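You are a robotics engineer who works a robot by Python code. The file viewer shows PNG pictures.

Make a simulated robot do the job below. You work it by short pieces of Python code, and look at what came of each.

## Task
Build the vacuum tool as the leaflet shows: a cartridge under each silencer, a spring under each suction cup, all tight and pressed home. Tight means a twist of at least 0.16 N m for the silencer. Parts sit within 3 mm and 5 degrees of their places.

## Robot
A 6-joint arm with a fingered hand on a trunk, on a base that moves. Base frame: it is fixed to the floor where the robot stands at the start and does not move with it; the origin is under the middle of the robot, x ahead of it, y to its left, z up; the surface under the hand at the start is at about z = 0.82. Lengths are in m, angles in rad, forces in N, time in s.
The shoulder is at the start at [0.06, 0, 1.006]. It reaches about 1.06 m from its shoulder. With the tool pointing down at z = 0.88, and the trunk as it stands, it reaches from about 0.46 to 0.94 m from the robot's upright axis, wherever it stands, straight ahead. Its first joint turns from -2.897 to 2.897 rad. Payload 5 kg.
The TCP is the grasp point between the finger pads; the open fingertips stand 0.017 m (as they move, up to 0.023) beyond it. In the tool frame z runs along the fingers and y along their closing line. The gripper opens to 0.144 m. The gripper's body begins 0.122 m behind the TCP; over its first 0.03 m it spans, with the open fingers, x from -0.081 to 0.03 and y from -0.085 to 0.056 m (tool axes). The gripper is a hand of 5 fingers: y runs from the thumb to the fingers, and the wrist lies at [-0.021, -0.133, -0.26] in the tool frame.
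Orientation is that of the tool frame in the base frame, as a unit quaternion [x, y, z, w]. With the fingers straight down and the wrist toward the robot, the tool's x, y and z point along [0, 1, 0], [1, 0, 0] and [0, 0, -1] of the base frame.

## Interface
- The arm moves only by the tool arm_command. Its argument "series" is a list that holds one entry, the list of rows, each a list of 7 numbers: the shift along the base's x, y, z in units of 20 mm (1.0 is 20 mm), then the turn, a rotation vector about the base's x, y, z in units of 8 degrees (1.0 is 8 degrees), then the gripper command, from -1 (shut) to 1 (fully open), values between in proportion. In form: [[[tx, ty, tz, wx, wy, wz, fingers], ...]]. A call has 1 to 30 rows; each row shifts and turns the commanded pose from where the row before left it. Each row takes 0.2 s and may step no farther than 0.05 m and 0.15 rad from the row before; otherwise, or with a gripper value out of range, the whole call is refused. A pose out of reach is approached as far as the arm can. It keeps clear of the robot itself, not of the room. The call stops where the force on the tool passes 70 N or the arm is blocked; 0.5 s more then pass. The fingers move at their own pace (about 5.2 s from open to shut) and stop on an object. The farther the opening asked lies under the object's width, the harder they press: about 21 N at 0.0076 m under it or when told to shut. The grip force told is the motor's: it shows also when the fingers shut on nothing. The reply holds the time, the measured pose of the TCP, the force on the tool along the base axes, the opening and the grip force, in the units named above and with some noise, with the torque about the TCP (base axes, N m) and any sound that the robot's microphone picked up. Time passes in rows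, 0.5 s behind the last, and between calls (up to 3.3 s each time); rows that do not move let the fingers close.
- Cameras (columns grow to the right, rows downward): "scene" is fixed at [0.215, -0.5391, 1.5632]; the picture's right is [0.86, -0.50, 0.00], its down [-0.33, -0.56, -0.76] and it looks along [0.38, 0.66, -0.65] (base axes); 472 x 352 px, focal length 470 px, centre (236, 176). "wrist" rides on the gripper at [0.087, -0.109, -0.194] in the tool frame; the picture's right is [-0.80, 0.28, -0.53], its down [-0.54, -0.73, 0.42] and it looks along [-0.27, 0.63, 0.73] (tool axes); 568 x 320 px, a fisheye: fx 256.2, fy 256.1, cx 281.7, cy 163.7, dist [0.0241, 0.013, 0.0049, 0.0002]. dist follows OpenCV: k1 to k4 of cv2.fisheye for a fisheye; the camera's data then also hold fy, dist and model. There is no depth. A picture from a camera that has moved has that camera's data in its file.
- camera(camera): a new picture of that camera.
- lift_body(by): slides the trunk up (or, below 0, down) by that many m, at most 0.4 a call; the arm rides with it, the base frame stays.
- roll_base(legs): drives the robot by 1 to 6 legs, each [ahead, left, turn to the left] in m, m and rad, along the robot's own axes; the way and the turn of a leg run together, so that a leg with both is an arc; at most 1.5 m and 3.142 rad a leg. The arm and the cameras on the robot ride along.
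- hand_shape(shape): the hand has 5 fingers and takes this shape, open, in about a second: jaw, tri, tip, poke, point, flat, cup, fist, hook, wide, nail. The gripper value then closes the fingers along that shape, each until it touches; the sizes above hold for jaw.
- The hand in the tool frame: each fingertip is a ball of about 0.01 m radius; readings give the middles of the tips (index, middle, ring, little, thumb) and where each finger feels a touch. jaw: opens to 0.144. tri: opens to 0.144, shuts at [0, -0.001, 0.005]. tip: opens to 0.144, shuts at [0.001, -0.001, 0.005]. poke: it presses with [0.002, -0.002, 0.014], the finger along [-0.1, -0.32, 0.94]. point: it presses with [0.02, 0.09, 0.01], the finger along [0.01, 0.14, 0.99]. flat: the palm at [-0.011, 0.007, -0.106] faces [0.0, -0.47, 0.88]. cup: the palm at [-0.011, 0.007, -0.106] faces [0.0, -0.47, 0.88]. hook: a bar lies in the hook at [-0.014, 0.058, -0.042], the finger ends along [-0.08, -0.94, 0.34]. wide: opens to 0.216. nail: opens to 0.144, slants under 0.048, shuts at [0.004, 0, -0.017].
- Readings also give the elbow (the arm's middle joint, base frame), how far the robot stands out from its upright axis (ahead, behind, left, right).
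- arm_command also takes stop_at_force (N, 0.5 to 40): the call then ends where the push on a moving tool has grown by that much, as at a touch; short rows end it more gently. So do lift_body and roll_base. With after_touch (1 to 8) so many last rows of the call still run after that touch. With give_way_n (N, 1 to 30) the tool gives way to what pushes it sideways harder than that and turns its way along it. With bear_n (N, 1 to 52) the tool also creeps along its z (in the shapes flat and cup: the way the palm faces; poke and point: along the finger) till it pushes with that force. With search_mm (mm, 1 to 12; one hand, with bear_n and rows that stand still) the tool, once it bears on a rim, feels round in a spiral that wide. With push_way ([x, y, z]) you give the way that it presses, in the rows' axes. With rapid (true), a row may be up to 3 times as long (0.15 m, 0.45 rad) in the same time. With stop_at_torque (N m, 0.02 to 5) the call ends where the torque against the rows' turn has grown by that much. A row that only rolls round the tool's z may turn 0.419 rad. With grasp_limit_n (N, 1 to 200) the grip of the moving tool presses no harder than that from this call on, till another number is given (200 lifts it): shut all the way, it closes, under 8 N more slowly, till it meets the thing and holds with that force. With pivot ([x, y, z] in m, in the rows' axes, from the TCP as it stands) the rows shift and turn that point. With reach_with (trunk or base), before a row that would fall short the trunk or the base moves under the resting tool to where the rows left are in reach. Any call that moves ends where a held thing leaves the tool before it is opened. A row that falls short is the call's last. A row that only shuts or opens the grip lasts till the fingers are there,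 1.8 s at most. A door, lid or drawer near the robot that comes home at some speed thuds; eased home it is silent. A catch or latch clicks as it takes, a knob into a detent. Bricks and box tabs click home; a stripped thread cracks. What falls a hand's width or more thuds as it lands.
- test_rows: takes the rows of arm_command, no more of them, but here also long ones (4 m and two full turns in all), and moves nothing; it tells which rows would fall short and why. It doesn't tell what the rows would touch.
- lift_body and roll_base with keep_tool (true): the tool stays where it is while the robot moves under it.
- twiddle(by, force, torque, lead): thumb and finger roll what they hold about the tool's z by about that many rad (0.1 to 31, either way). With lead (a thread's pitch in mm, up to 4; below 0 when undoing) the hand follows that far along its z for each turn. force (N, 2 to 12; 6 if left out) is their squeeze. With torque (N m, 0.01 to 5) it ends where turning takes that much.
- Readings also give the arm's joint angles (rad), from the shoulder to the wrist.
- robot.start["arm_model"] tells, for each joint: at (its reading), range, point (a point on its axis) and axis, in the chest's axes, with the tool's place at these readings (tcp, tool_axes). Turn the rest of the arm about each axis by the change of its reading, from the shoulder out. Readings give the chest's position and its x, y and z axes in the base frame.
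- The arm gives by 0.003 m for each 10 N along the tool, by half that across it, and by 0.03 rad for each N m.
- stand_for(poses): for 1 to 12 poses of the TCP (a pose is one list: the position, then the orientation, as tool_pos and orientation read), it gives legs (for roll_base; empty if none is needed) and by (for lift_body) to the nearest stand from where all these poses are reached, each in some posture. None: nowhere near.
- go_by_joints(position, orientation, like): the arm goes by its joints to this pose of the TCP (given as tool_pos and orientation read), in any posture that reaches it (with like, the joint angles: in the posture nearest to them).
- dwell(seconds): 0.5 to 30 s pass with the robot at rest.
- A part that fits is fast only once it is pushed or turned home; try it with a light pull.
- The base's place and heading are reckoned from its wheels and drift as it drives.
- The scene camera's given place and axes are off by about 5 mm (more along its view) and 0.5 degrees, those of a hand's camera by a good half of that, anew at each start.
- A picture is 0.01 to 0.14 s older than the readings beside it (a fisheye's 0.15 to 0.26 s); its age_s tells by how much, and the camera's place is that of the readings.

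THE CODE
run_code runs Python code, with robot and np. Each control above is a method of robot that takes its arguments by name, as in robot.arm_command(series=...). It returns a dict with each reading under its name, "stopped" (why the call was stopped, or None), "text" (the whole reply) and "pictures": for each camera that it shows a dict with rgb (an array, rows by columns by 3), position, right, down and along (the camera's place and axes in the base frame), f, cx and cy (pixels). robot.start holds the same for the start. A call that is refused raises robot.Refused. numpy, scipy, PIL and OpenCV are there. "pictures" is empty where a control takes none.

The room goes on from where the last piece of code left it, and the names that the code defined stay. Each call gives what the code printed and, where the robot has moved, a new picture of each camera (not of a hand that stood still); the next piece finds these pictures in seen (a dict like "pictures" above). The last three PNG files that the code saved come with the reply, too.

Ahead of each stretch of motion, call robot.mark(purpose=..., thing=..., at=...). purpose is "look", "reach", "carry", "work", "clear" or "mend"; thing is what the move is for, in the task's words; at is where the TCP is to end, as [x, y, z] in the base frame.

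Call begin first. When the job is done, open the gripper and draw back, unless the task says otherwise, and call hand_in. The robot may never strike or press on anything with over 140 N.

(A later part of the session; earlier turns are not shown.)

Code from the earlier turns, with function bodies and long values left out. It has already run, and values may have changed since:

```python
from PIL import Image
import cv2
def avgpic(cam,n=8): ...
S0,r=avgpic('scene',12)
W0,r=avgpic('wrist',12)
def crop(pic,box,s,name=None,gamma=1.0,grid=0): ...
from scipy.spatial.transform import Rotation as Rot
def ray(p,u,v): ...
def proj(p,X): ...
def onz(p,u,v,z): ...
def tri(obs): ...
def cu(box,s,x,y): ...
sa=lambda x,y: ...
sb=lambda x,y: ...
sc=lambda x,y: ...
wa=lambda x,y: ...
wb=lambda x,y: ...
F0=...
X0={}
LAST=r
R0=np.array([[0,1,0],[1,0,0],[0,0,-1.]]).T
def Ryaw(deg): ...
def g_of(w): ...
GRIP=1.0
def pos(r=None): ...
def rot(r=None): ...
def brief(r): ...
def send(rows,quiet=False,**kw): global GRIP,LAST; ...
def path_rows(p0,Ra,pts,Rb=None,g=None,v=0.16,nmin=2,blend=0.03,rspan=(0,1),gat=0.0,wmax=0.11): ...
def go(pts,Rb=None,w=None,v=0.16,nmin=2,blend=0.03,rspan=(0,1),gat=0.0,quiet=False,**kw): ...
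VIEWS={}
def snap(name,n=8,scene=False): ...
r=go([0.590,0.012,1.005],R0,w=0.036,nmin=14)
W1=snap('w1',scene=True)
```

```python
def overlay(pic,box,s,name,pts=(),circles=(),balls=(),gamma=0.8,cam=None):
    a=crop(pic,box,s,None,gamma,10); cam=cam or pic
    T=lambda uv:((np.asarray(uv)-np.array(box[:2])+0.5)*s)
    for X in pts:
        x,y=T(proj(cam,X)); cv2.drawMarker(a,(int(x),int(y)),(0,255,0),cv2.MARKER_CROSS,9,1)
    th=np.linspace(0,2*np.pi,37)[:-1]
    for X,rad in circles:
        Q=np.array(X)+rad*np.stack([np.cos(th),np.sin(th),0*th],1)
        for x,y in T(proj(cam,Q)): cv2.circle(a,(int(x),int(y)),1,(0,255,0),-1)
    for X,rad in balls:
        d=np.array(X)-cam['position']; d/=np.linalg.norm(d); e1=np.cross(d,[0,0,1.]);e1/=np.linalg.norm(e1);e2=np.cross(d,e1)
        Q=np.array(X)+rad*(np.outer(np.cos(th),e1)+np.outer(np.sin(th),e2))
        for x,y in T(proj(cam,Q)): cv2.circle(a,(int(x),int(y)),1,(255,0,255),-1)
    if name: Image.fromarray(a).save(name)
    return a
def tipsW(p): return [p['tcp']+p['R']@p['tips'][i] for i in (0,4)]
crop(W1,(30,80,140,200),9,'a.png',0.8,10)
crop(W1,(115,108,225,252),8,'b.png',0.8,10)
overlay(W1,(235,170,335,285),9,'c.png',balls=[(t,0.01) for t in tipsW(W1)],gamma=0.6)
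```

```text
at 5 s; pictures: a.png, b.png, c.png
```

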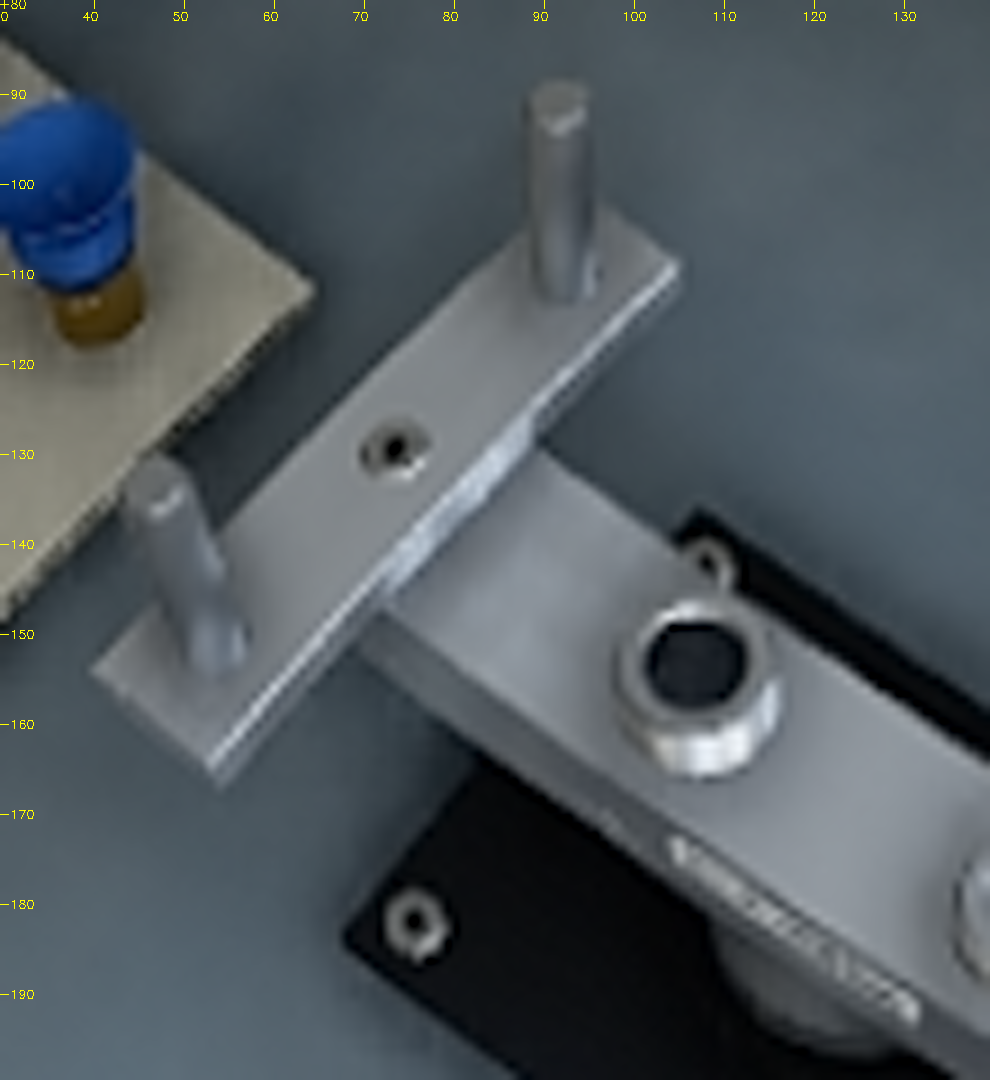

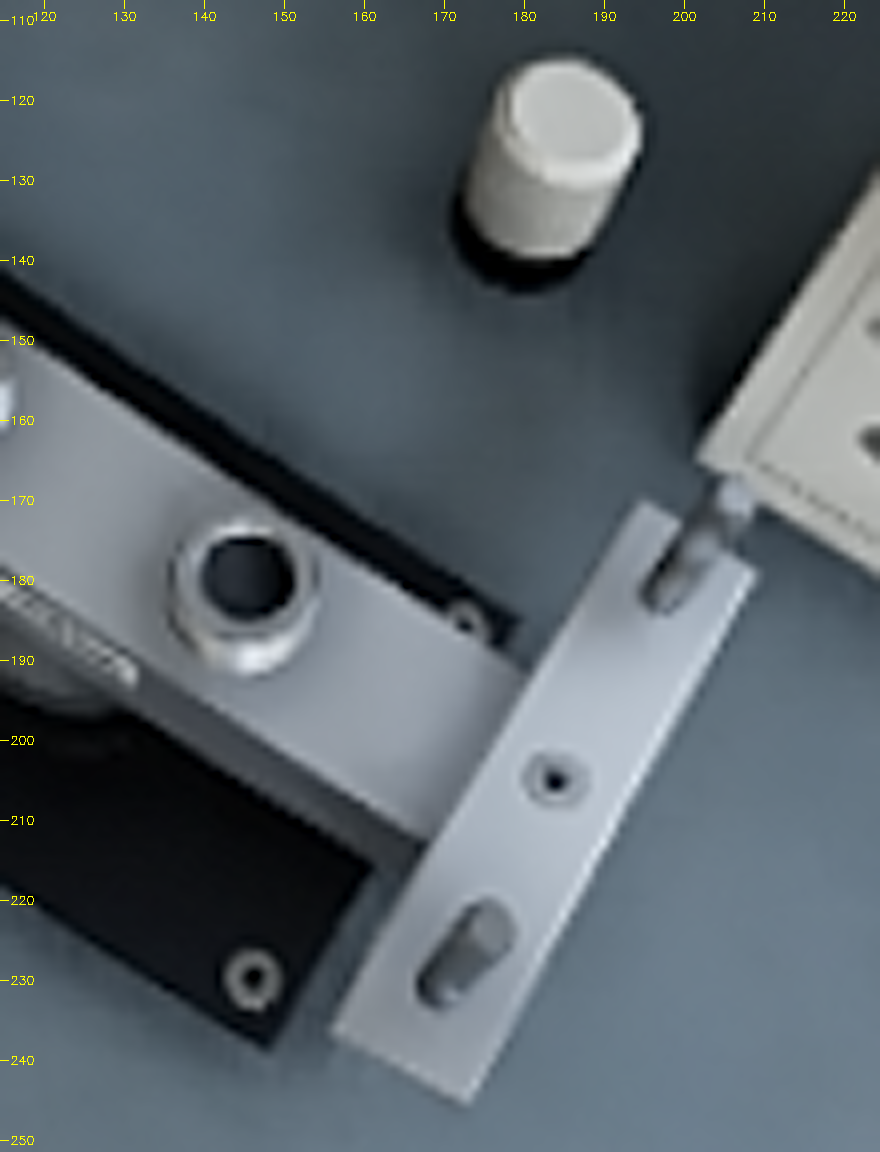

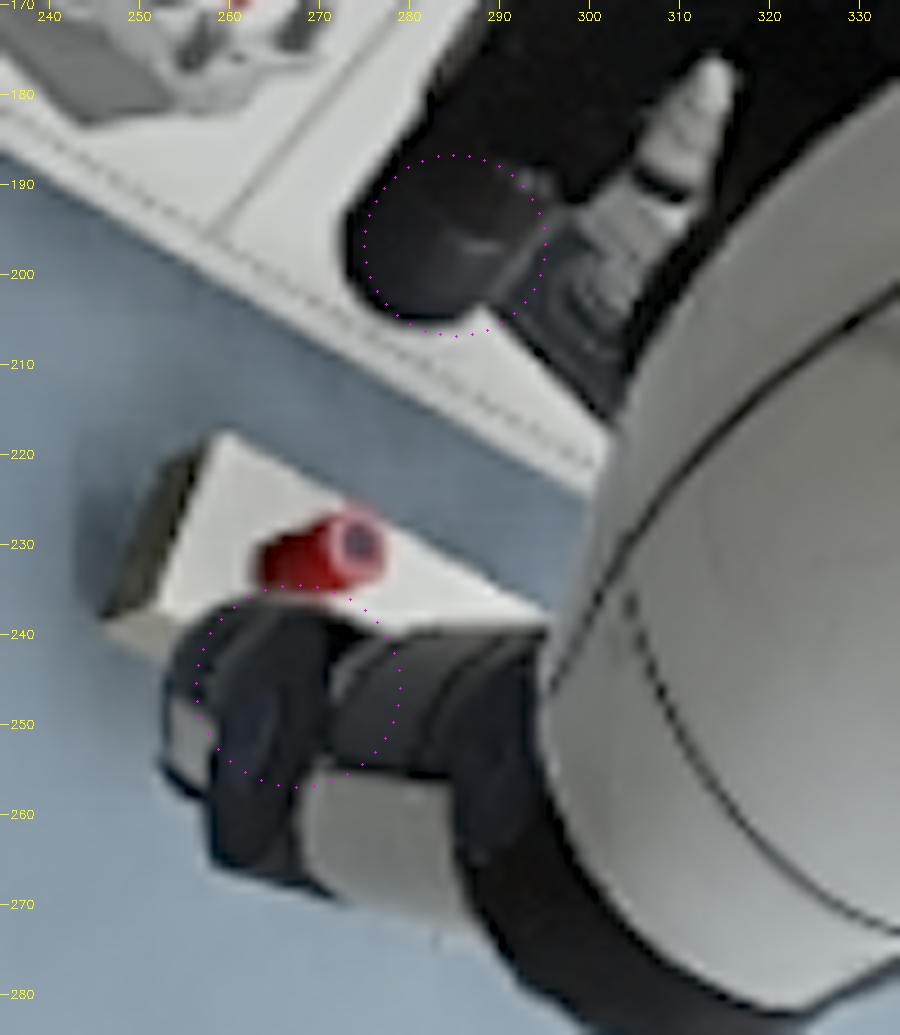

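```python
from scipy.optimize import least_squares
OBS=[]  # (view, point, u, v, sigma)
for k,(a,b) in F0.items():
    sg=0.35 if k in('portL','portR','screwL','screwR','baseNL','baseNR','cart1_top') else 0.7
    if k.startswith(('spr','black','blue')): sg=1.0
    OBS+= [('s0',k,*a,sg),('w0',k,*b,sg)]
OBS.append(('s0','cart2_top',*sc(546,402),0.3))
def add(view,box,s,d,sg=0.35):
    for k,xy in d.items(): OBS.append((view,k,*cu(box,s,xy[0],xy[1]),xy[2] if len(xy)>2 else sg))
add('w1',(30,80),9,dict(postFL_top=(559,103,.5),postNL_top=(157,482,.5),postFL_bot=(567,277,.7),postNL_bot=(217,648,.7),screwL=(396,449),portL=(697,663),baseNL=(415,922),cornNL=(340,938,.7)))
add('w1',(115,108),8,dict(portR=(248,578),screwR=(555,780),baseNR=(253,978),postNR_top=(489,925,.5),postNR_bot=(442,982,.7),postFR_top=(738,493,.7),postFR_bot=(664,591,.7),silF_top=(571,113,.5),cornNR=(271,1054,.7),leaf_corner=(696,457,.7)))
add('w1',(235,170),9,dict(cart1_top=(361,543),blockNL=(156,610,.7)))
add('w1',(0,60),4,dict(silN_top=(266,724,.6),trayNR=(34,453,.7),blue2=(144,153,.8),pin4=(25,340,.8),black2=(55,76,1.0)))
TOBS=[('w1',W1['tips'][0],*cu((235,170),9,427,241),1.0)]  # points given in the tool frame
PRI=[]  # (point, axis, value, sigma)
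FIX=['postFL_top','postNL_top','postFR_top','postNR_top','postFL_bot','postNL_bot','postFR_bot','postNR_bot','portL','portR','screwL','screwR','baseNL','baseNR','baseFL','baseFR']
def fixpts(f):
    cx,cy,yaw,a,b,zt,zb,p,zp,ba,bb,bz,zs=f
    c,s=np.cos(yaw),np.sin(yaw)
    L=[(a,b,zt),(-a,b,zt),(a,-b,zt),(-a,-b,zt),(a,b,zb),(-a,b,zb),(a,-b,zb),(-a,-b,zb),(0,p,zp),(0,-p,zp),(0,b,zs),(0,-b,zs),(-ba,bb,bz),(-ba,-bb,bz),(ba,bb,bz),(ba,-bb,bz)]
    return {k:np.array([cx+c*x-s*y,cy+s*x+c*y,z]) for k,(x,y,z) in zip(FIX,L)}
def corr(p,e):
    M=np.stack([p['right'],p['down'],p['along']],1)
    M2=M@Rot.from_rotvec(e[3:]).as_matrix()
    q=dict(p); q['position']=np.array(p['position'])+M@e[:3]; q['right'],q['down'],q['along']=M2.T
    return q
SAMEZ=[('cart1_top','cart2_top'),('silF_top','silN_top'),('blue1','blue2'),('black1','black2'),('trayNL','trayNR'),('pin2','pin3'),('pin3','pin4'),('spr1','spr2'),('spr2','spr4'),('spr1b','spr4b'),('spr3b','spr4b'),('cornNL','cornNR')]
XP=dict(X0); XP['cart2_top']=np.array([0.652,-0.11,0.859])
FX=np.array([0.605,0.177,0,0.039,0.09,0.916,0.877,0.03,0.881,0.04,0.062,0.816,0.877])
ES=np.zeros(6);EW=np.zeros(6);EV={}
def bundle(show=True):
    global FX,ES,EW,EV
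    free=sorted({o[1] for o in OBS}-set(FIX)); vs=sorted({o[0] for o in OBS if VIEWS[o[0]].get('model')=='fisheye'})
    for k in free:
        if k not in XP:
            oo=[(VIEWS[o[0]],o[2],o[3]) for o in OBS if o[1]==k]
            XP[k]=tri(oo)[0] if len(oo)>1 else onz(*oo[0],0.85)
    x0=np.r_[ES,EW,FX,np.concatenate([XP[k] for k in free]),np.concatenate([EV.get(v,np.zeros(6)) for v in vs])]
    byv={}
    for o in OBS: byv.setdefault(o[0],[]).append(o)
    def unpack(x):
        pts=fixpts(x[12:25]); 
        for i,k in enumerate(free): pts[k]=x[25+3*i:28+3*i]
        o=25+3*len(free); ev={v:x[o+6*i:o+6*i+6] for i,v in enumerate(vs)}
        return x[:6],x[6:12],pts,ev
    def res(x):
        es,ew,pts,ev=unpack(x); R=[]
        for v,oo in byv.items():
            cam=corr(VIEWS[v],ew+ev[v] if v in ev else es)
            uv=proj(cam,np.array([pts[o[1]] for o in oo])); m=np.array([o[2:5] for o in oo])
            R.append(((uv-m[:,:2])/m[:,2:]).ravel())
        for v,t,u_,v_,sg in TOBS:
            p=VIEWS[v]; cam=corr(p,ew if p.get('model')=='fisheye' else es)
            R.append((proj(cam,p['tcp']+p['R']@t)-[u_,v_])/sg)
        R+=[es[:3]/0.005,es[3:]/0.008,ew[:3]/0.0025,ew[3:]/0.005]
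        for v in vs: R+=[ev[v][:3]/0.0004,ev[v][3:]/0.001]
        R.append(np.array([(pts[a][2]-pts[b][2])/0.0003 for a,b in SAMEZ if a in pts and b in pts]))
        R.append(np.array([(pts[k][ax]-val)/sg for k,ax,val,sg in PRI]))
        R.append((x[25:25+3*len(free)]-x0[25:25+3*len(free)])/0.2)
        return np.concatenate(R)
    s=least_squares(res,x0,x_scale=0.001,loss='soft_l1',f_scale=2.0)
    ES,EW,pts,EV=unpack(s.x); FX=s.x[12:25]; XP.update(pts)
    rr=res(s.x); i=0
    for v,oo in byv.items():
        for o in oo:
            e=rr[i:i+2]; i+=2
            if np.abs(e).max()>2.2: print('outlier',v,o[1],e*o[4])
    if show:
        sd=np.sqrt(np.diag(np.linalg.inv(s.jac.T@s.jac)))
        print('rms',np.sqrt(np.mean(rr[:i]**2)),'tool res',rr[i:i+2*len(TOBS)]);print('ES',ES);print('EW',EW,sd[6:12]);print('FX',FX);print('sd',sd[12:25])
def cam(name):
    p=VIEWS[name]
    return corr(p,EW+EV.get(name,0) if p.get('model')=='fisheye' else ES)
bundle()
for k in XP: print(k,XP[k])
```

```text
outlier w0 blockNL [-0.672   1.9303]
rms 0.4379431832273172 tool res [0.2629 0.0316]
ES [-0.0016 -0.0026 -0.0025  0.0033 -0.0025 -0.0006]
EW [ 0.0014  0.0004  0.0009 -0.0009  0.0056 -0.001 ] [0.0011 0.0011 0.0024 0.0028 0.003  0.0038]
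FX [0.5992 0.1729 0.0056 0.038  0.0873 0.9303 0.8906 0.0299 0.8938 0.0388 0.0605 0.8306 0.8907]
sd [0.0019 0.0014 0.0043 0.0003 0.0005 0.0026 0.0027 0.0003 0.0027 0.0005 0.0004 0.003  0.0027]
postFL_top [0.6367 0.2604 0.9303]
postNL_top [0.5608 0.26   0.9303]
postFR_top [0.6377 0.0857 0.9303]
postNR_top [0.5618 0.0853 0.9303]
postFL_bot [0.6367 0.2604 0.8906]
postNL_bot [0.5608 0.26   0.8906]
postFR_bot [0.6377 0.0857 0.8906]
postNR_bot [0.5618 0.0853 0.8906]
portL [0.5991 0.2028 0.8938]
portR [0.5994 0.1429 0.8938]
screwL [0.5987 0.2602 0.8907]
screwR [0.5997 0.0855 0.8907]
baseNL [0.56   0.2331 0.8306]
baseNR [0.5607 0.1122 0.8306]
cornNL [0.5516 0.2428 0.8267]
cornNR [0.5516 0.1024 0.8267]
silF_top [0.7265 0.1504 0.8659]
silN_top [0.4874 0.1869 0.8659]
cart1_top [ 0.6448 -0.0501  0.8717]
trayNL [0.5103 0.5515 0.8249]
trayNR [0.5108 0.3268 0.8249]
blue1 [0.6095 0.468  0.8655]
blue2 [0.61   0.3569 0.8655]
black1 [0.6093 0.5234 0.8663]
black2 [0.6101 0.4125 0.8663]
leaf_corner [0.6998 0.0918 0.8286]
blockNL [ 0.6269 -0.0294  0.848 ]
spr1 [0.5462 0.5038 0.8539]
spr2 [0.573  0.468  0.8539]
spr4 [0.5585 0.3924 0.8539]
spr1b [0.5435 0.4994 0.8292]
spr3b [0.5615 0.4325 0.8292]
spr4b [0.5568 0.3884 0.8292]
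pin4 [0.5378 0.3562 0.8326]
pin3 [0.538  0.412  0.8326]
pin2 [0.538  0.4688 0.8326]
cart2_top [ 0.6453 -0.1099  0.8717]
baseFL [0.6377 0.2335 0.8306]
baseFR [0.6384 0.1126 0.8306]
at 5 s; pictures: none, as the robot has not moved
```

```python
r=go([[0.645,-0.050,0.93],[0.645,-0.050,0.902]],R0,blend=0.03)
W2=snap('w2',scene=True)
c=cam('w2')
overlay(W2,(225,175,325,275),9,'a.png',circles=[(XP['cart1_top'],0.0065)],balls=[(t,0.0095) for t in tipsW(W2)],gamma=0.6,cam=c)
overlay(W2,(0,90,150,260),7,'b.png',pts=[XP[k] for k in FIX],cam=c)
overlay(VIEWS['w2_s'],(255,175,345,285),9,'c.png',balls=[(t,0.0095) for t in tipsW(W2)],gamma=0.6,cam=cam('w2_s'))
```

```text
time_s: 6.4 | tool_pos: [0.6457, -0.0495, 0.9015] | orientation: [0.707, 0.707, -0.001, 0.0] | wrist_force: [-0.4, 0.7, 0.5] | moment: [-0.01, 0.0, 0.03] | width: 0.0347 | finger_force: 0.1 | joints allow a turn about the tool's z of: [0.0, 0.0]
  index [-0.0001, 0.0282, 0.005] thumb [0.0003, -0.0279, 0.0043]
at 6 s; pictures: scene, wrist, a.png, b.png, c.png
```

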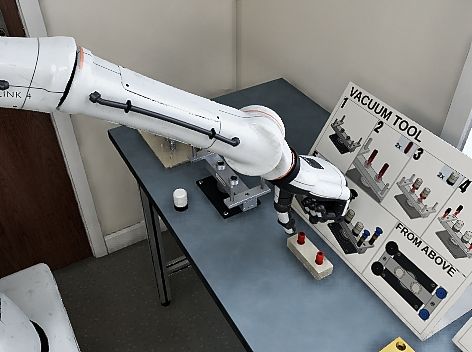

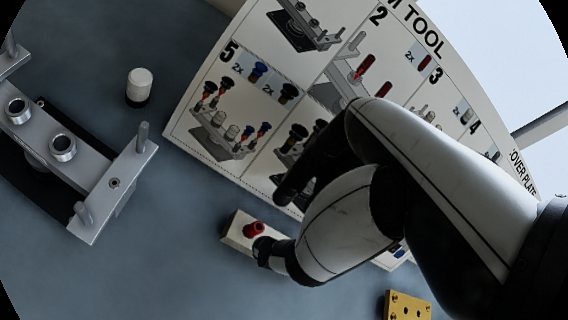

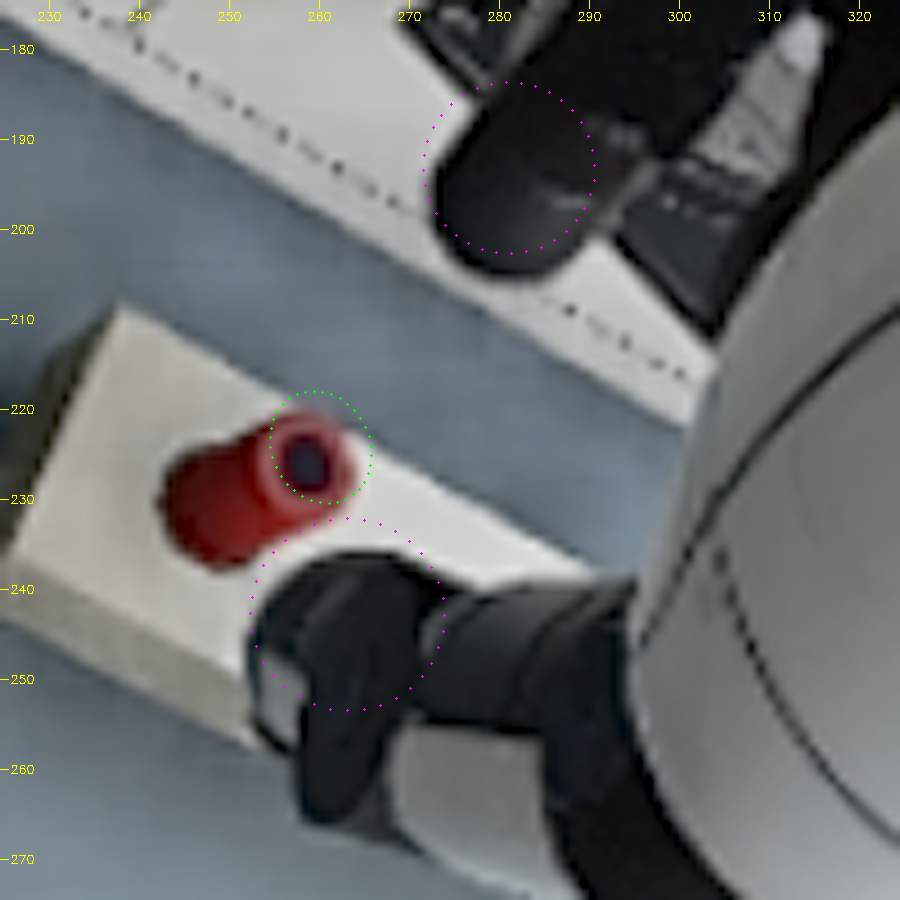

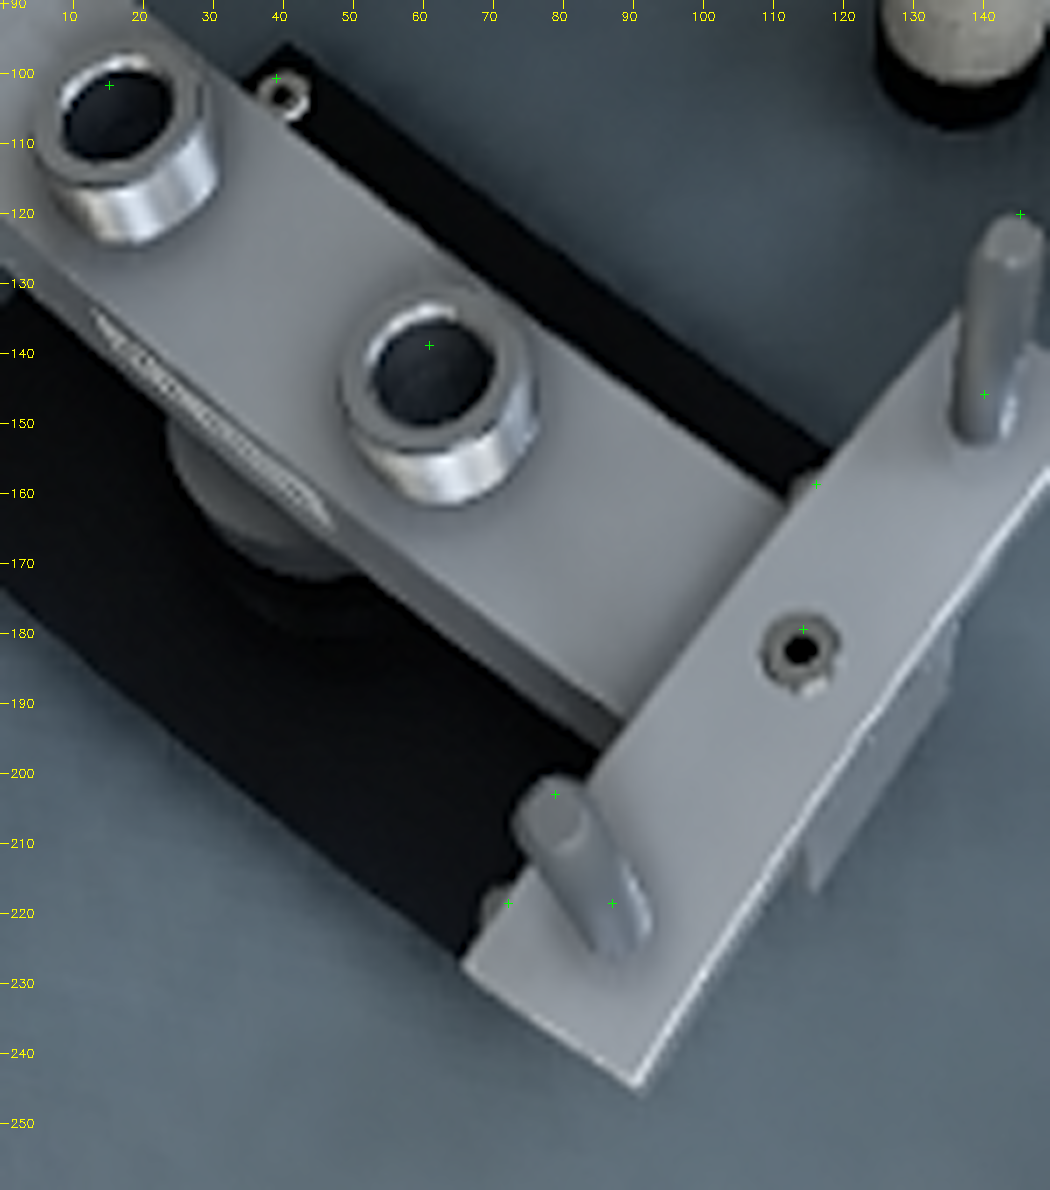

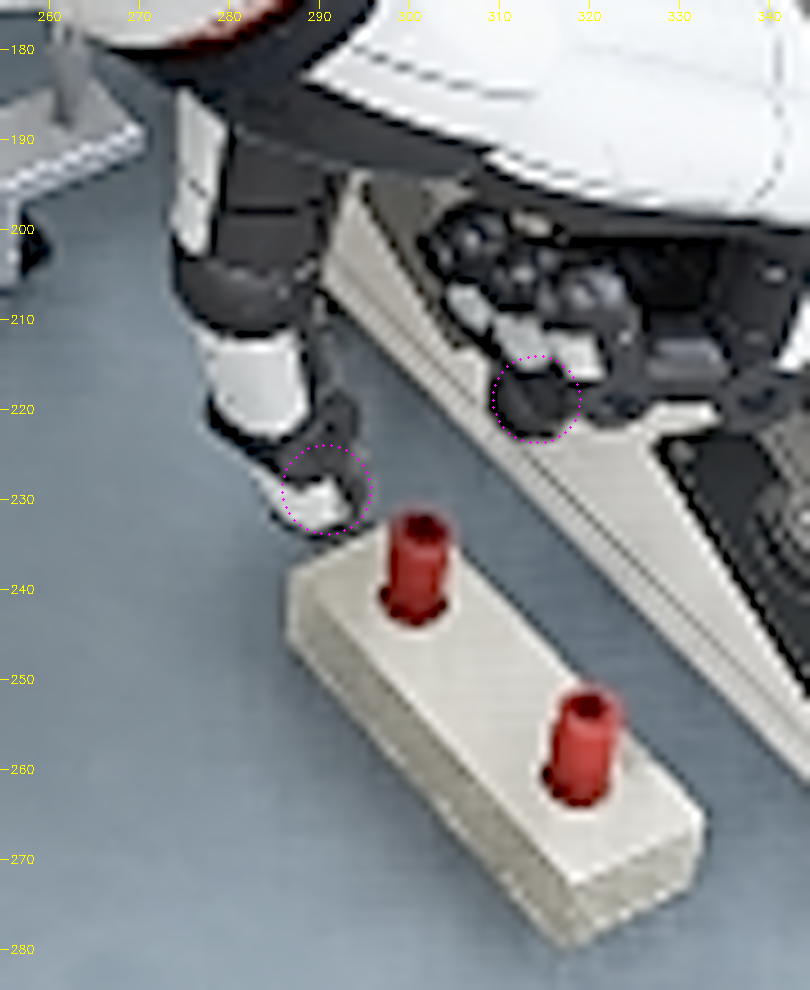

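```python
for n in ('w0','w1','w2'):
    p=VIEWS[n]; M=np.stack([p['right'],p['down'],p['along']],1)
    print(n,p['tcp'],p['R'].T@(p['position']-p['tcp']),(p['R'].T@M).T.ravel())
print(LAST['text'])
print({a:b for a,b in seen['wrist'].items() if a!='rgb'})
print(LAST['pictures'].keys())
r=robot.camera(camera='wrist'); print(r.keys())
```

```text
w0 [0.5016 0.1032 1.1752] [ 0.0868 -0.1103 -0.1934] [-0.7972  0.285  -0.5322 -0.5419 -0.7262  0.4229 -0.2659  0.6256  0.7334]
w1 [0.5899 0.0125 1.0053] [ 0.0877 -0.1084 -0.1927] [-0.7967  0.2851 -0.533  -0.5425 -0.7259  0.4226 -0.2664  0.626   0.7331]
w2 [ 0.6457 -0.0495  0.9015] [ 0.086  -0.1103 -0.1935] [-0.7971  0.284  -0.5329 -0.5417 -0.7265  0.4229 -0.2671  0.6258  0.7329]
time_s: 6.4
tool_pos: [0.6457, -0.0495, 0.9015]
orientation: [0.707, 0.707, -0.001, 0.0]
wrist_force: [-0.4, 0.7, 0.5]
moment: [-0.01, 0.0, 0.03]
width: 0.0347
finger_force: 0.1
shape: tip
fingertips: [[-0.0001, 0.0282, 0.005], [-0.0117, -0.0043, -0.0665], [-0.0353, -0.0102, -0.079], [-0.0521, -0.0119, -0.0877], [0.0003, -0.0279, 0.0043]]
joint angles: [0.157, 0.145, 0.0, 1.993, 0.152, 0.436, -0.482]
elbow: [0.1504, -0.0116, 1.3522]
joints allow a turn about the tool's z of: [0.0, 0.0]
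trunk travel left (down, up): [-0.415, 0.175]
robot x, y, heading: [0.0003, 0.0049, -0.002]
stands out: [0.71, 0.319, 0.319, 0.319]
chest position: [0.0006, 0.001, 1.007]
chest axes: [[1.0, 0.0, -0.001], [0.0, 1.0, -0.0002], [0.001, 0.0002, 1.0]]
{'position': array([0.5357, 0.0368, 1.095 ]), 'right': array([ 0.2848, -0.7963,  0.5336]), 'down': array([-0.7271, -0.5423, -0.4211]), 'along': array([ 0.6248, -0.2681, -0.7334]), 'f': 256.2, 'cx': 281.7, 'cy': 163.7, 'fy': 256.1, 'dist': array([0.0241, 0.013 , 0.0049, 0.0002]), 'model': 'fisheye', 'age_s': 0.203}
dict_keys([])
dict_keys(['stopped', 'text', 'taken', 'pictures'])
at 6 s; pictures: none, as the robot has not moved
```

```python
add('w2',(0,90),7,dict(portL=(118,114),portR=(433,370),screwR=(801,650),baseFL=(283,95),postFR_top=(1014,240,.5),postNR_top=(551,812,.5),postFR_bot=(984,416,.8),postNR_bot=(617,922,.8)))
add('w2',(225,175),9,dict(cart1_top=(307,464),blockNL=(4,553,.7)))
OBS[:]=[o for o in OBS if not(o[0]=='w0' and o[1]=='blockNL')]
TOBS+=[('w2',W2['tips'][0]*[1,0.975,1],*cu((225,175),9,519,199),1.0),('w2_s',W2['tips'][0]*[1,0.975,1],*cu((255,175),9,532,396),0.5),('w2_s',W2['tips'][4],*cu((255,175),9,325,497),0.7)]
print('--- stated camera poses'); bundle(); print({k:v for k,v in EV.items()})
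MT=np.array([0.087,-0.1095,-0.1935])
Ms=[VIEWS[n]['R'].T@np.stack([VIEWS[n][k] for k in('right','down','along')],1) for n in('w0','w1','w2')]
MR=Rot.from_matrix(Ms).mean().as_matrix()
def rigid(p):
    if 'pos_stated' not in p: p['pos_stated']=np.array(p['position']); p['M_stated']=np.stack([p[k] for k in('right','down','along')],1); p['R_read']=p['R']
    Rc=Rot.from_matrix(p['M_stated']).as_matrix()@MR.T
    R=Rot.from_matrix([Rc,p['R_read']]).mean(weights=[0.6,0.4]).as_matrix()
    p['R']=R; p['position']=p['tcp']+R@MT; p['right'],p['down'],p['along']=(R@MR).T
for n in('w0','w1','w2'): rigid(VIEWS[n])
print('--- rigid'); bundle(); print({k:v for k,v in EV.items()})
for k in ('cart1_top','cart2_top','portL','portR','blockNL','silF_top','silN_top','cornNR'): print(k,XP[k])
```

```text
--- stated camera poses
rms 0.4417271476960674 tool res [ 0.8067  1.8821 -0.7598 -1.0228  0.3257  0.2487  0.2966 -1.6269]
ES [-0.0007 -0.0021 -0.0049  0.0039 -0.0033  0.0038]
EW [ 0.002  -0.0021  0.0006 -0.0032  0.0014  0.0024] [0.0009 0.001  0.0015 0.0021 0.0022 0.0037]
FX [0.6009 0.1756 0.0008 0.0382 0.0881 0.9287 0.8883 0.0301 0.8909 0.0395 0.061  0.8282 0.8884]
sd [0.0012 0.001  0.004  0.0002 0.0003 0.0013 0.0014 0.0002 0.0013 0.0003 0.0003 0.0014 0.0013]
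{'w0': array([ 0.0002, -0.    , -0.0001, -0.0001,  0.0005, -0.    ]), 'w1': array([-0.0006,  0.0004,  0.0004, -0.0008, -0.0004, -0.0003]), 'w2': array([ 0.0004, -0.0007, -0.0002,  0.0009, -0.0001,  0.0005])}
--- rigid
rms 0.4805281606531622 tool res [ 0.1406  0.5964 -0.0735 -0.1189  0.3523  0.3355  0.3056 -1.5779]
ES [-0.0004 -0.0018 -0.0049  0.0042 -0.0037  0.0036]
EW [ 0.0024 -0.0016  0.0011 -0.0026 -0.      0.002 ] [0.0008 0.0008 0.0015 0.0021 0.0022 0.0036]
FX [0.6007 0.1754 0.0017 0.0381 0.0881 0.929  0.8886 0.0301 0.8911 0.0394 0.061  0.8284 0.8887]
sd [0.0012 0.001  0.004  0.0002 0.0003 0.0013 0.0014 0.0002 0.0013 0.0003 0.0003 0.0014 0.0013]
{'w0': array([ 0.0001,  0.0002, -0.0002, -0.0008,  0.0003, -0.0003]), 'w1': array([-0.0009, -0.0002,  0.0008,  0.0004, -0.0004,  0.0002]), 'w2': array([ 0.0006, -0.0001, -0.0004,  0.0004,  0.    ,  0.0002])}
cart1_top [ 0.6459 -0.0487  0.8688]
cart2_top [ 0.6464 -0.109   0.8688]
portL [0.6006 0.2055 0.8911]
portR [0.6007 0.1453 0.8911]
blockNL [ 0.6274 -0.0272  0.8442]
silF_top [0.7282 0.1525 0.8641]
silN_top [0.4877 0.1898 0.8641]
cornNR [0.5522 0.1047 0.8246]
at 6 s; pictures: none, as the robot has not moved
```

```python
def snap(name,n=8,scene=False):
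    p,_=avgpic('wrist',n); p['tcp']=pos(); p['R']=rot(); p['tips']=np.array(LAST['fingertips']); rigid(p); VIEWS[name]=p
    if scene:
        s,_=avgpic('scene',n); s['tcp']=pos(); s['R']=p['R']; s['tips']=p['tips']; VIEWS[name+'_s']=s
    return p
def still(n,g=None): return [[0,0,0,0,0,0,GRIP if g is None else g]]*n
robot.mark(purpose='reach',thing='first cartridge',at=[0.646,-0.0487,0.866])
r=go([0.6462,-0.0487,0.866],R0,w=0.024,v=0.06)
W3=snap('w3',scene=True)
c=cam('w3')
overlay(W3,(235,180,315,260),11,'a.png',circles=[(XP['cart1_top'],0.0063)],balls=[(t,0.0095) for t in tipsW(W3)],gamma=0.6,cam=c)
overlay(VIEWS['w3_s'],(265,200,345,285),10,'c.png',balls=[(t,0.0095) for t in tipsW(W3)],gamma=0.6,cam=cam('w3_s'))
```

```text
time_s: 7.9 | tool_pos: [0.6449, -0.0493, 0.8671] | orientation: [0.706, 0.708, 0.003, -0.003] | wrist_force: [-0.6, 0.9, 0.1] | moment: [0.02, -0.01, -0.04] | width: 0.0238 | finger_force: 0.1 | joints allow a turn about the tool's z of: [0.0, 0.0]
  index [0.0005, 0.0222, 0.0061] thumb [0.0009, -0.0245, 0.0044]
at 8 s; pictures: scene, wrist, a.png, c.png
```

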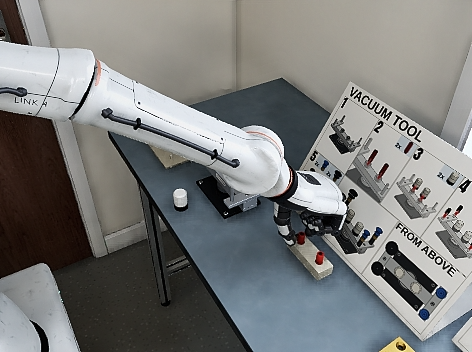

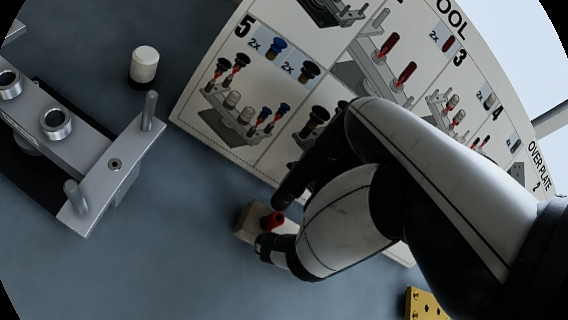

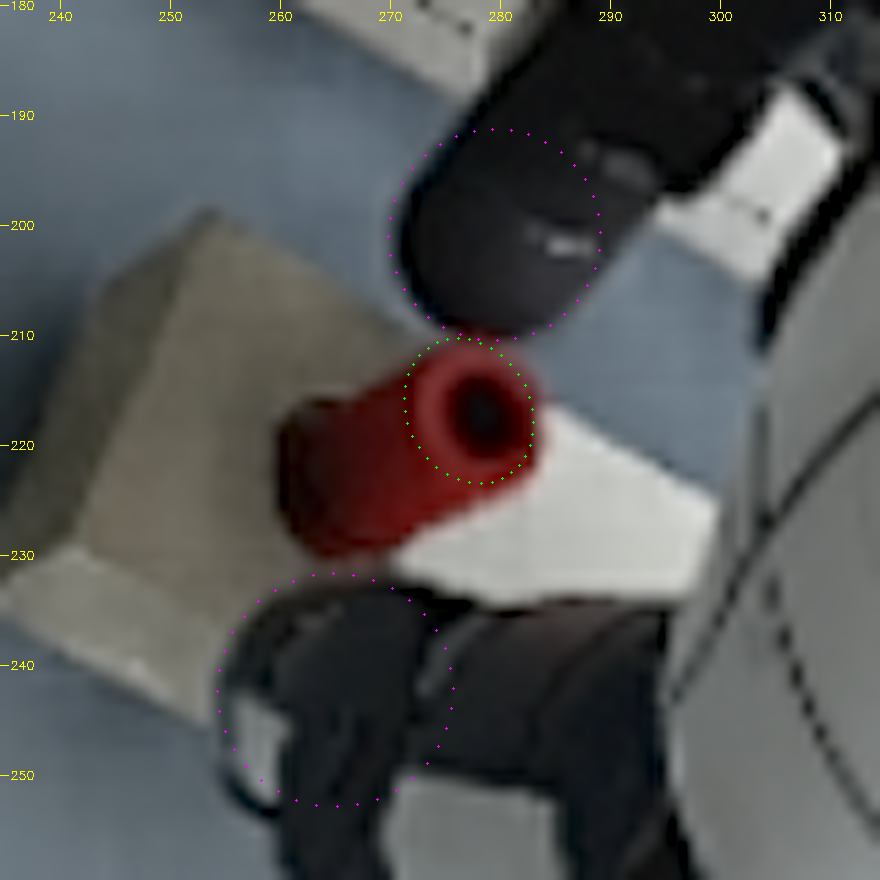

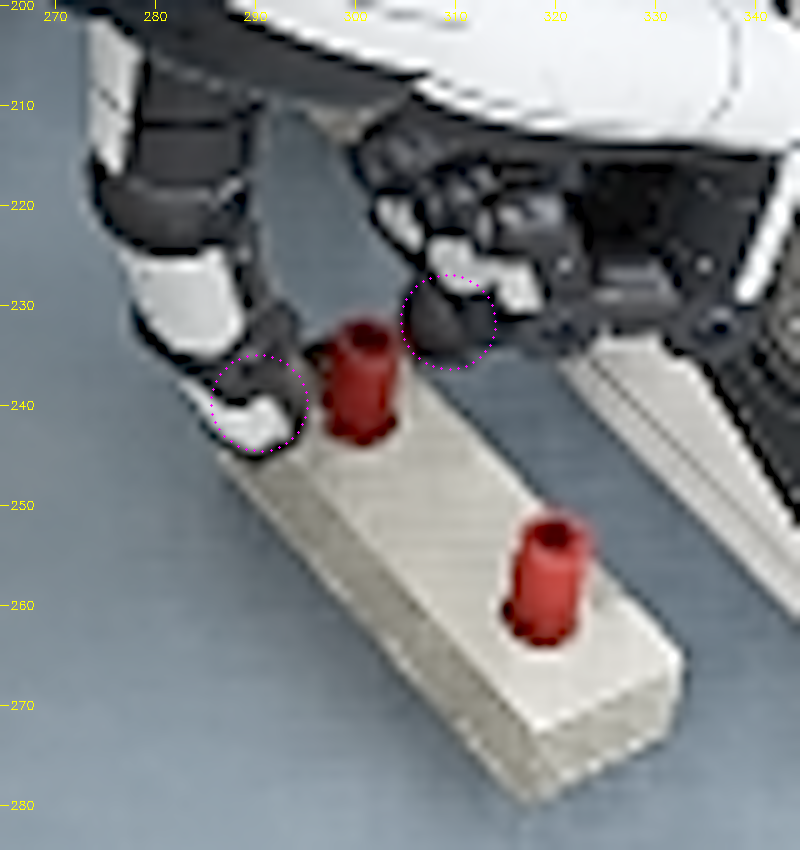

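```python
add('w3',(235,180),11,dict(cart1_top=(484,411)))
def rel(d,n=2,g=None,rv=(0,0,0)): return [list(np.array(d)/0.02/n)+list(np.array(rv)/np.radians(8)/n)+[GRIP if g is None else g]]*n
r=send(rel([0.0018,-0.0003,-0.001],2,g_of(0.018))+still(3,-1),grasp_limit_n=15)
W4=snap('w4',scene=True)
c=cam('w4')
overlay(W4,(235,180,315,260),11,'a.png',circles=[(XP['cart1_top'],0.0063)],balls=[(t,0.0095) for t in tipsW(W4)],gamma=0.6,cam=c)
overlay(VIEWS['w4_s'],(265,200,345,285),10,'c.png',balls=[(t,0.0095) for t in tipsW(W4)],gamma=0.6,cam=cam('w4_s'))
```

```text
time_s: 10.3 | tool_pos: [0.6469, -0.0487, 0.8665] | orientation: [0.706, 0.708, 0.003, -0.003] | wrist_force: [-0.6, 0.0, 0.1] | mean force: [0.13, 0.11, -0.1] | moment: [0.02, -0.03, 0.0] | width: 0.0089 | finger_force: 14.6 | touch: [[-0.0006, 0.0055, 0.0061], -, -, -, [-0.0015, -0.008, 0.0044]] | joints allow a turn about the tool's z of: [0.0, 0.0]
  index [0.0007, 0.0128, 0.0057] thumb [0.0001, -0.0162, 0.0031]
at 10 s; pictures: scene, wrist, a.png, c.png
```

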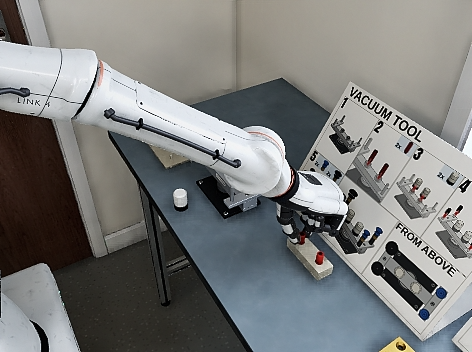

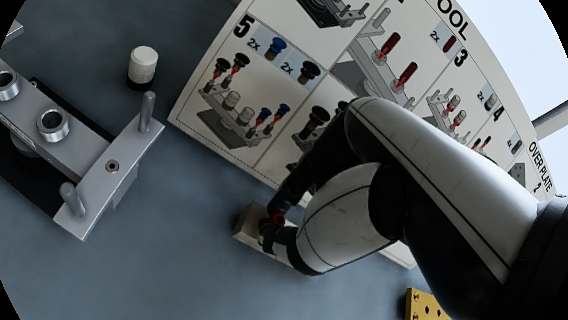

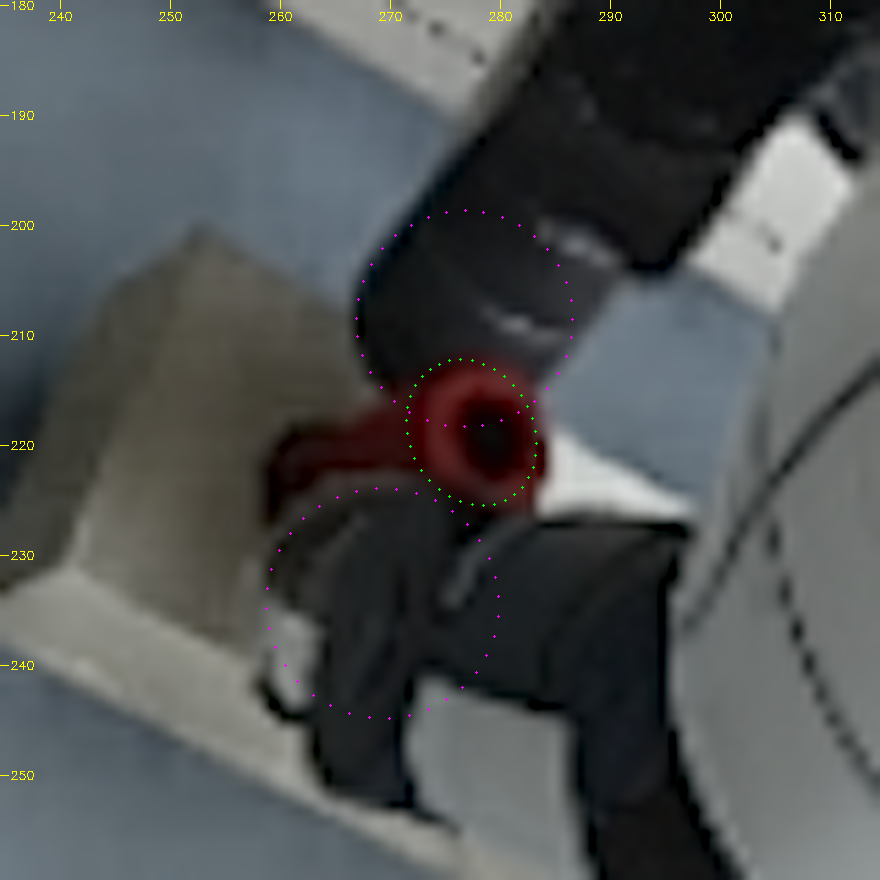

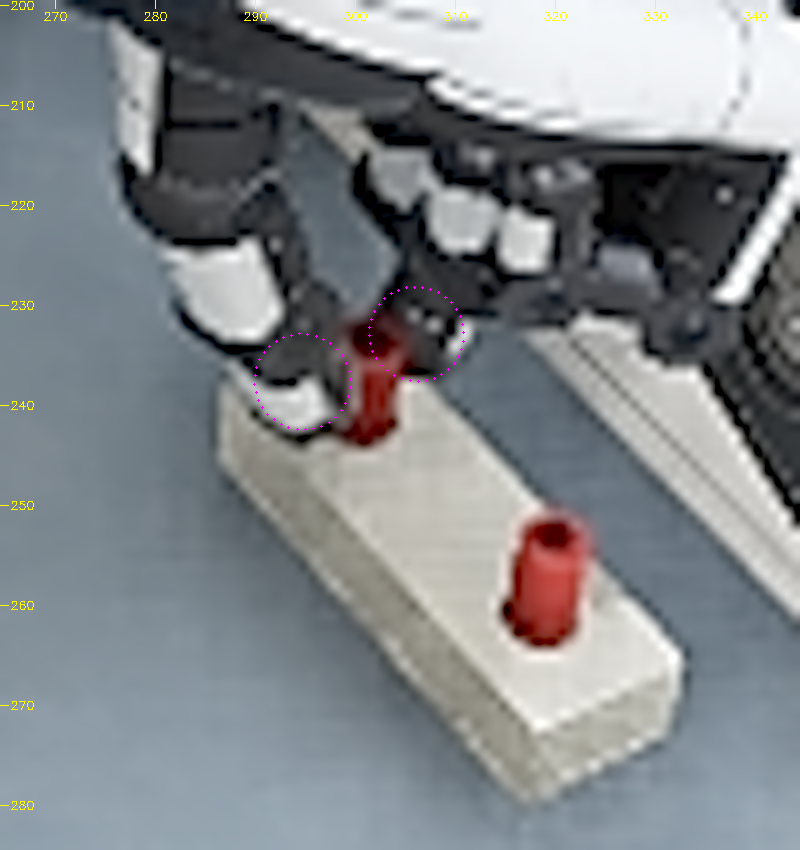

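```python
tgt=np.array([0.6007+0.0012,0.1453+0.001,0.945])
robot.mark(purpose='carry',thing='first cartridge',at=[tgt[0],tgt[1],0.910])
p=pos()
r=go([[p[0],p[1],0.975],[tgt[0],tgt[1],1.0],tgt],R0,blend=[0.07,0.03],rspan=(0.15,0.9),v=0.14)
W5=snap('w5',scene=True)
c=cam('w5')
overlay(W5,(215,180,315,270),10,'a.png',circles=[(XP['portR'],0.007)],balls=[(t,0.0095) for t in tipsW(W5)],gamma=0.6,cam=c)
overlay(VIEWS['w5_s'],(195,120,275,205),10,'c.png',circles=[(XP['portR'],0.007)],balls=[(t,0.0095) for t in tipsW(W5)],gamma=0.6,cam=cam('w5_s'))
```

```text
time_s: 11.7 | tool_pos: [0.6472, -0.0505, 0.9248] | orientation: [0.706, 0.708, 0.003, -0.003] | wrist_force: [0.0, 0.6, -0.5] | moment: [0.03, -0.01, 0.0] | width: 0.0 | finger_force: 5.4 | joints allow a turn about the tool's z of: [0.0, 0.0] | stopped in row 5: the held thing left the tool; the commanded pose is now the measured one
  index [0.002, 0.0087, 0.0062] thumb [0.0002, -0.0114, 0.0049]
at 12 s; pictures: scene, wrist, a.png, c.png
```

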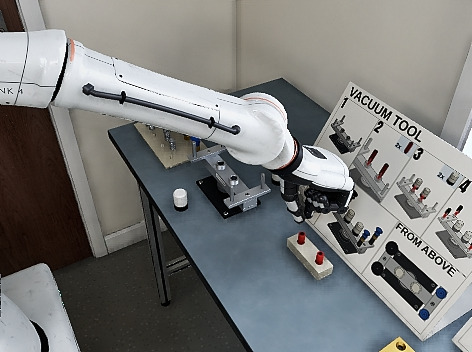

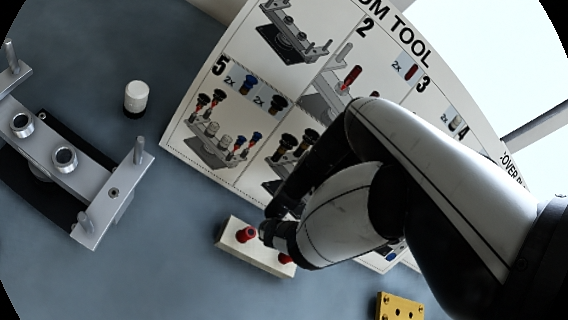

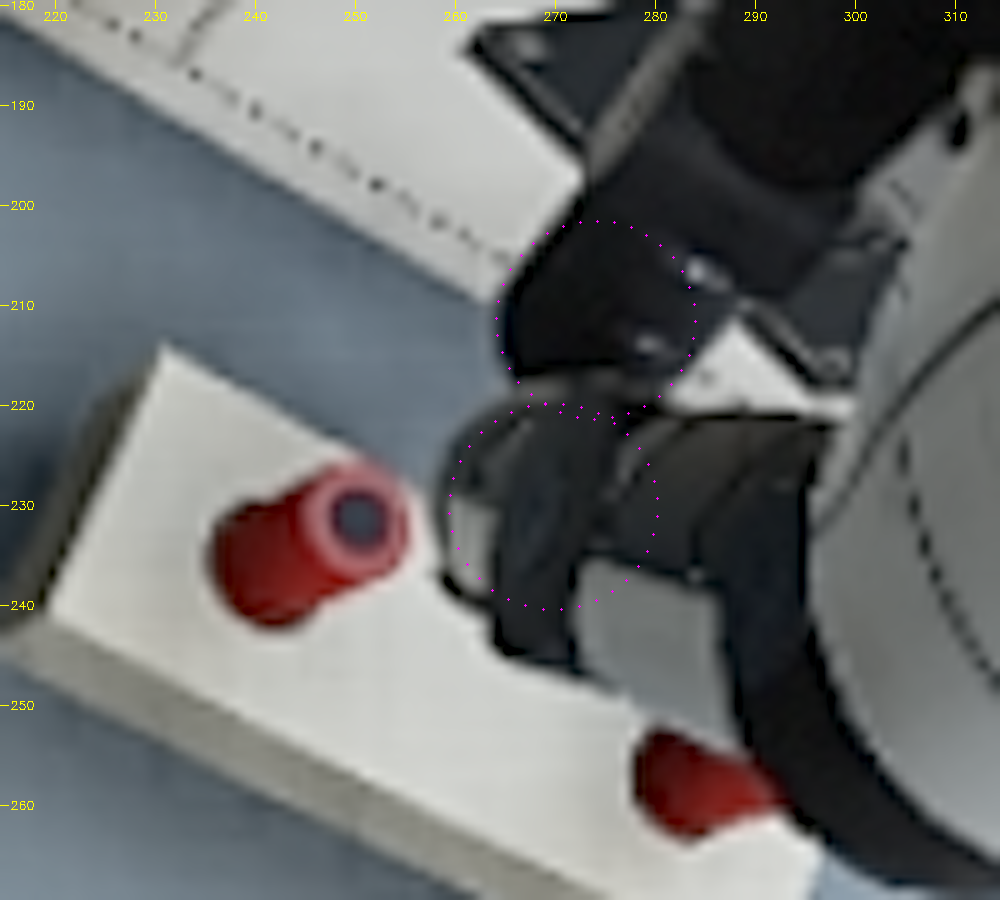

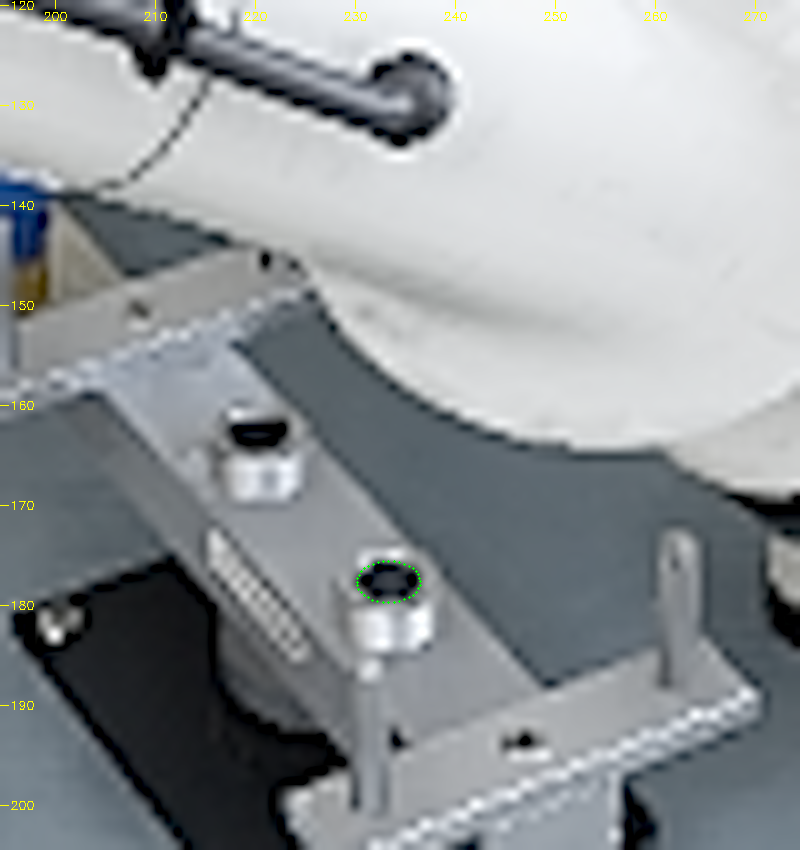

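```python
a=crop(S0,(275,220,345,290),8,None,0.8,10); b=crop(VIEWS['w5_s'],(275,220,345,290),8,None,0.8,10)
Image.fromarray(np.hstack([a,b])).save('a.png')
overlay(W5,(0,90,160,260),7,'b.png',pts=[XP[k] for k in FIX],cam=cam('w5'))
crop(W3,(330,10,470,140),8,'c.png',0.7)
print(r['text'])
```

```text
time_s: 11.7
tool_pos: [0.6472, -0.0505, 0.9248]
orientation: [0.706, 0.708, 0.003, -0.003]
wrist_force: [0.0, 0.6, -0.5]
moment: [0.03, -0.01, 0.0]
width: 0.0
finger_force: 5.4
shape: tip
fingertips: [[0.002, 0.0087, 0.0062], [-0.0123, -0.0046, -0.0677], [-0.0353, -0.0093, -0.0795], [-0.0522, -0.0117, -0.0875], [0.0002, -0.0114, 0.0049]]
joint angles: [0.162, 0.124, 0.0, 1.962, 0.124, 0.496, -0.48]
elbow: [0.1419, -0.0133, 1.3553]
joints allow a turn about the tool's z of: [0.0, 0.0]
trunk travel left (down, up): [-0.415, 0.175]
robot x, y, heading: [0.0003, 0.0048, -0.002]
stands out: [0.707, 0.319, 0.319, 0.319]
chest position: [0.0005, 0.001, 1.007]
chest axes: [[1.0, -0.0001, -0.0009], [0.0001, 1.0, -0.0002], [0.0009, 0.0002, 1.0]]
stopped in row 5: the held thing left the tool; the commanded pose is now the measured one
at 12 s; pictures: a.png, b.png, c.png
```

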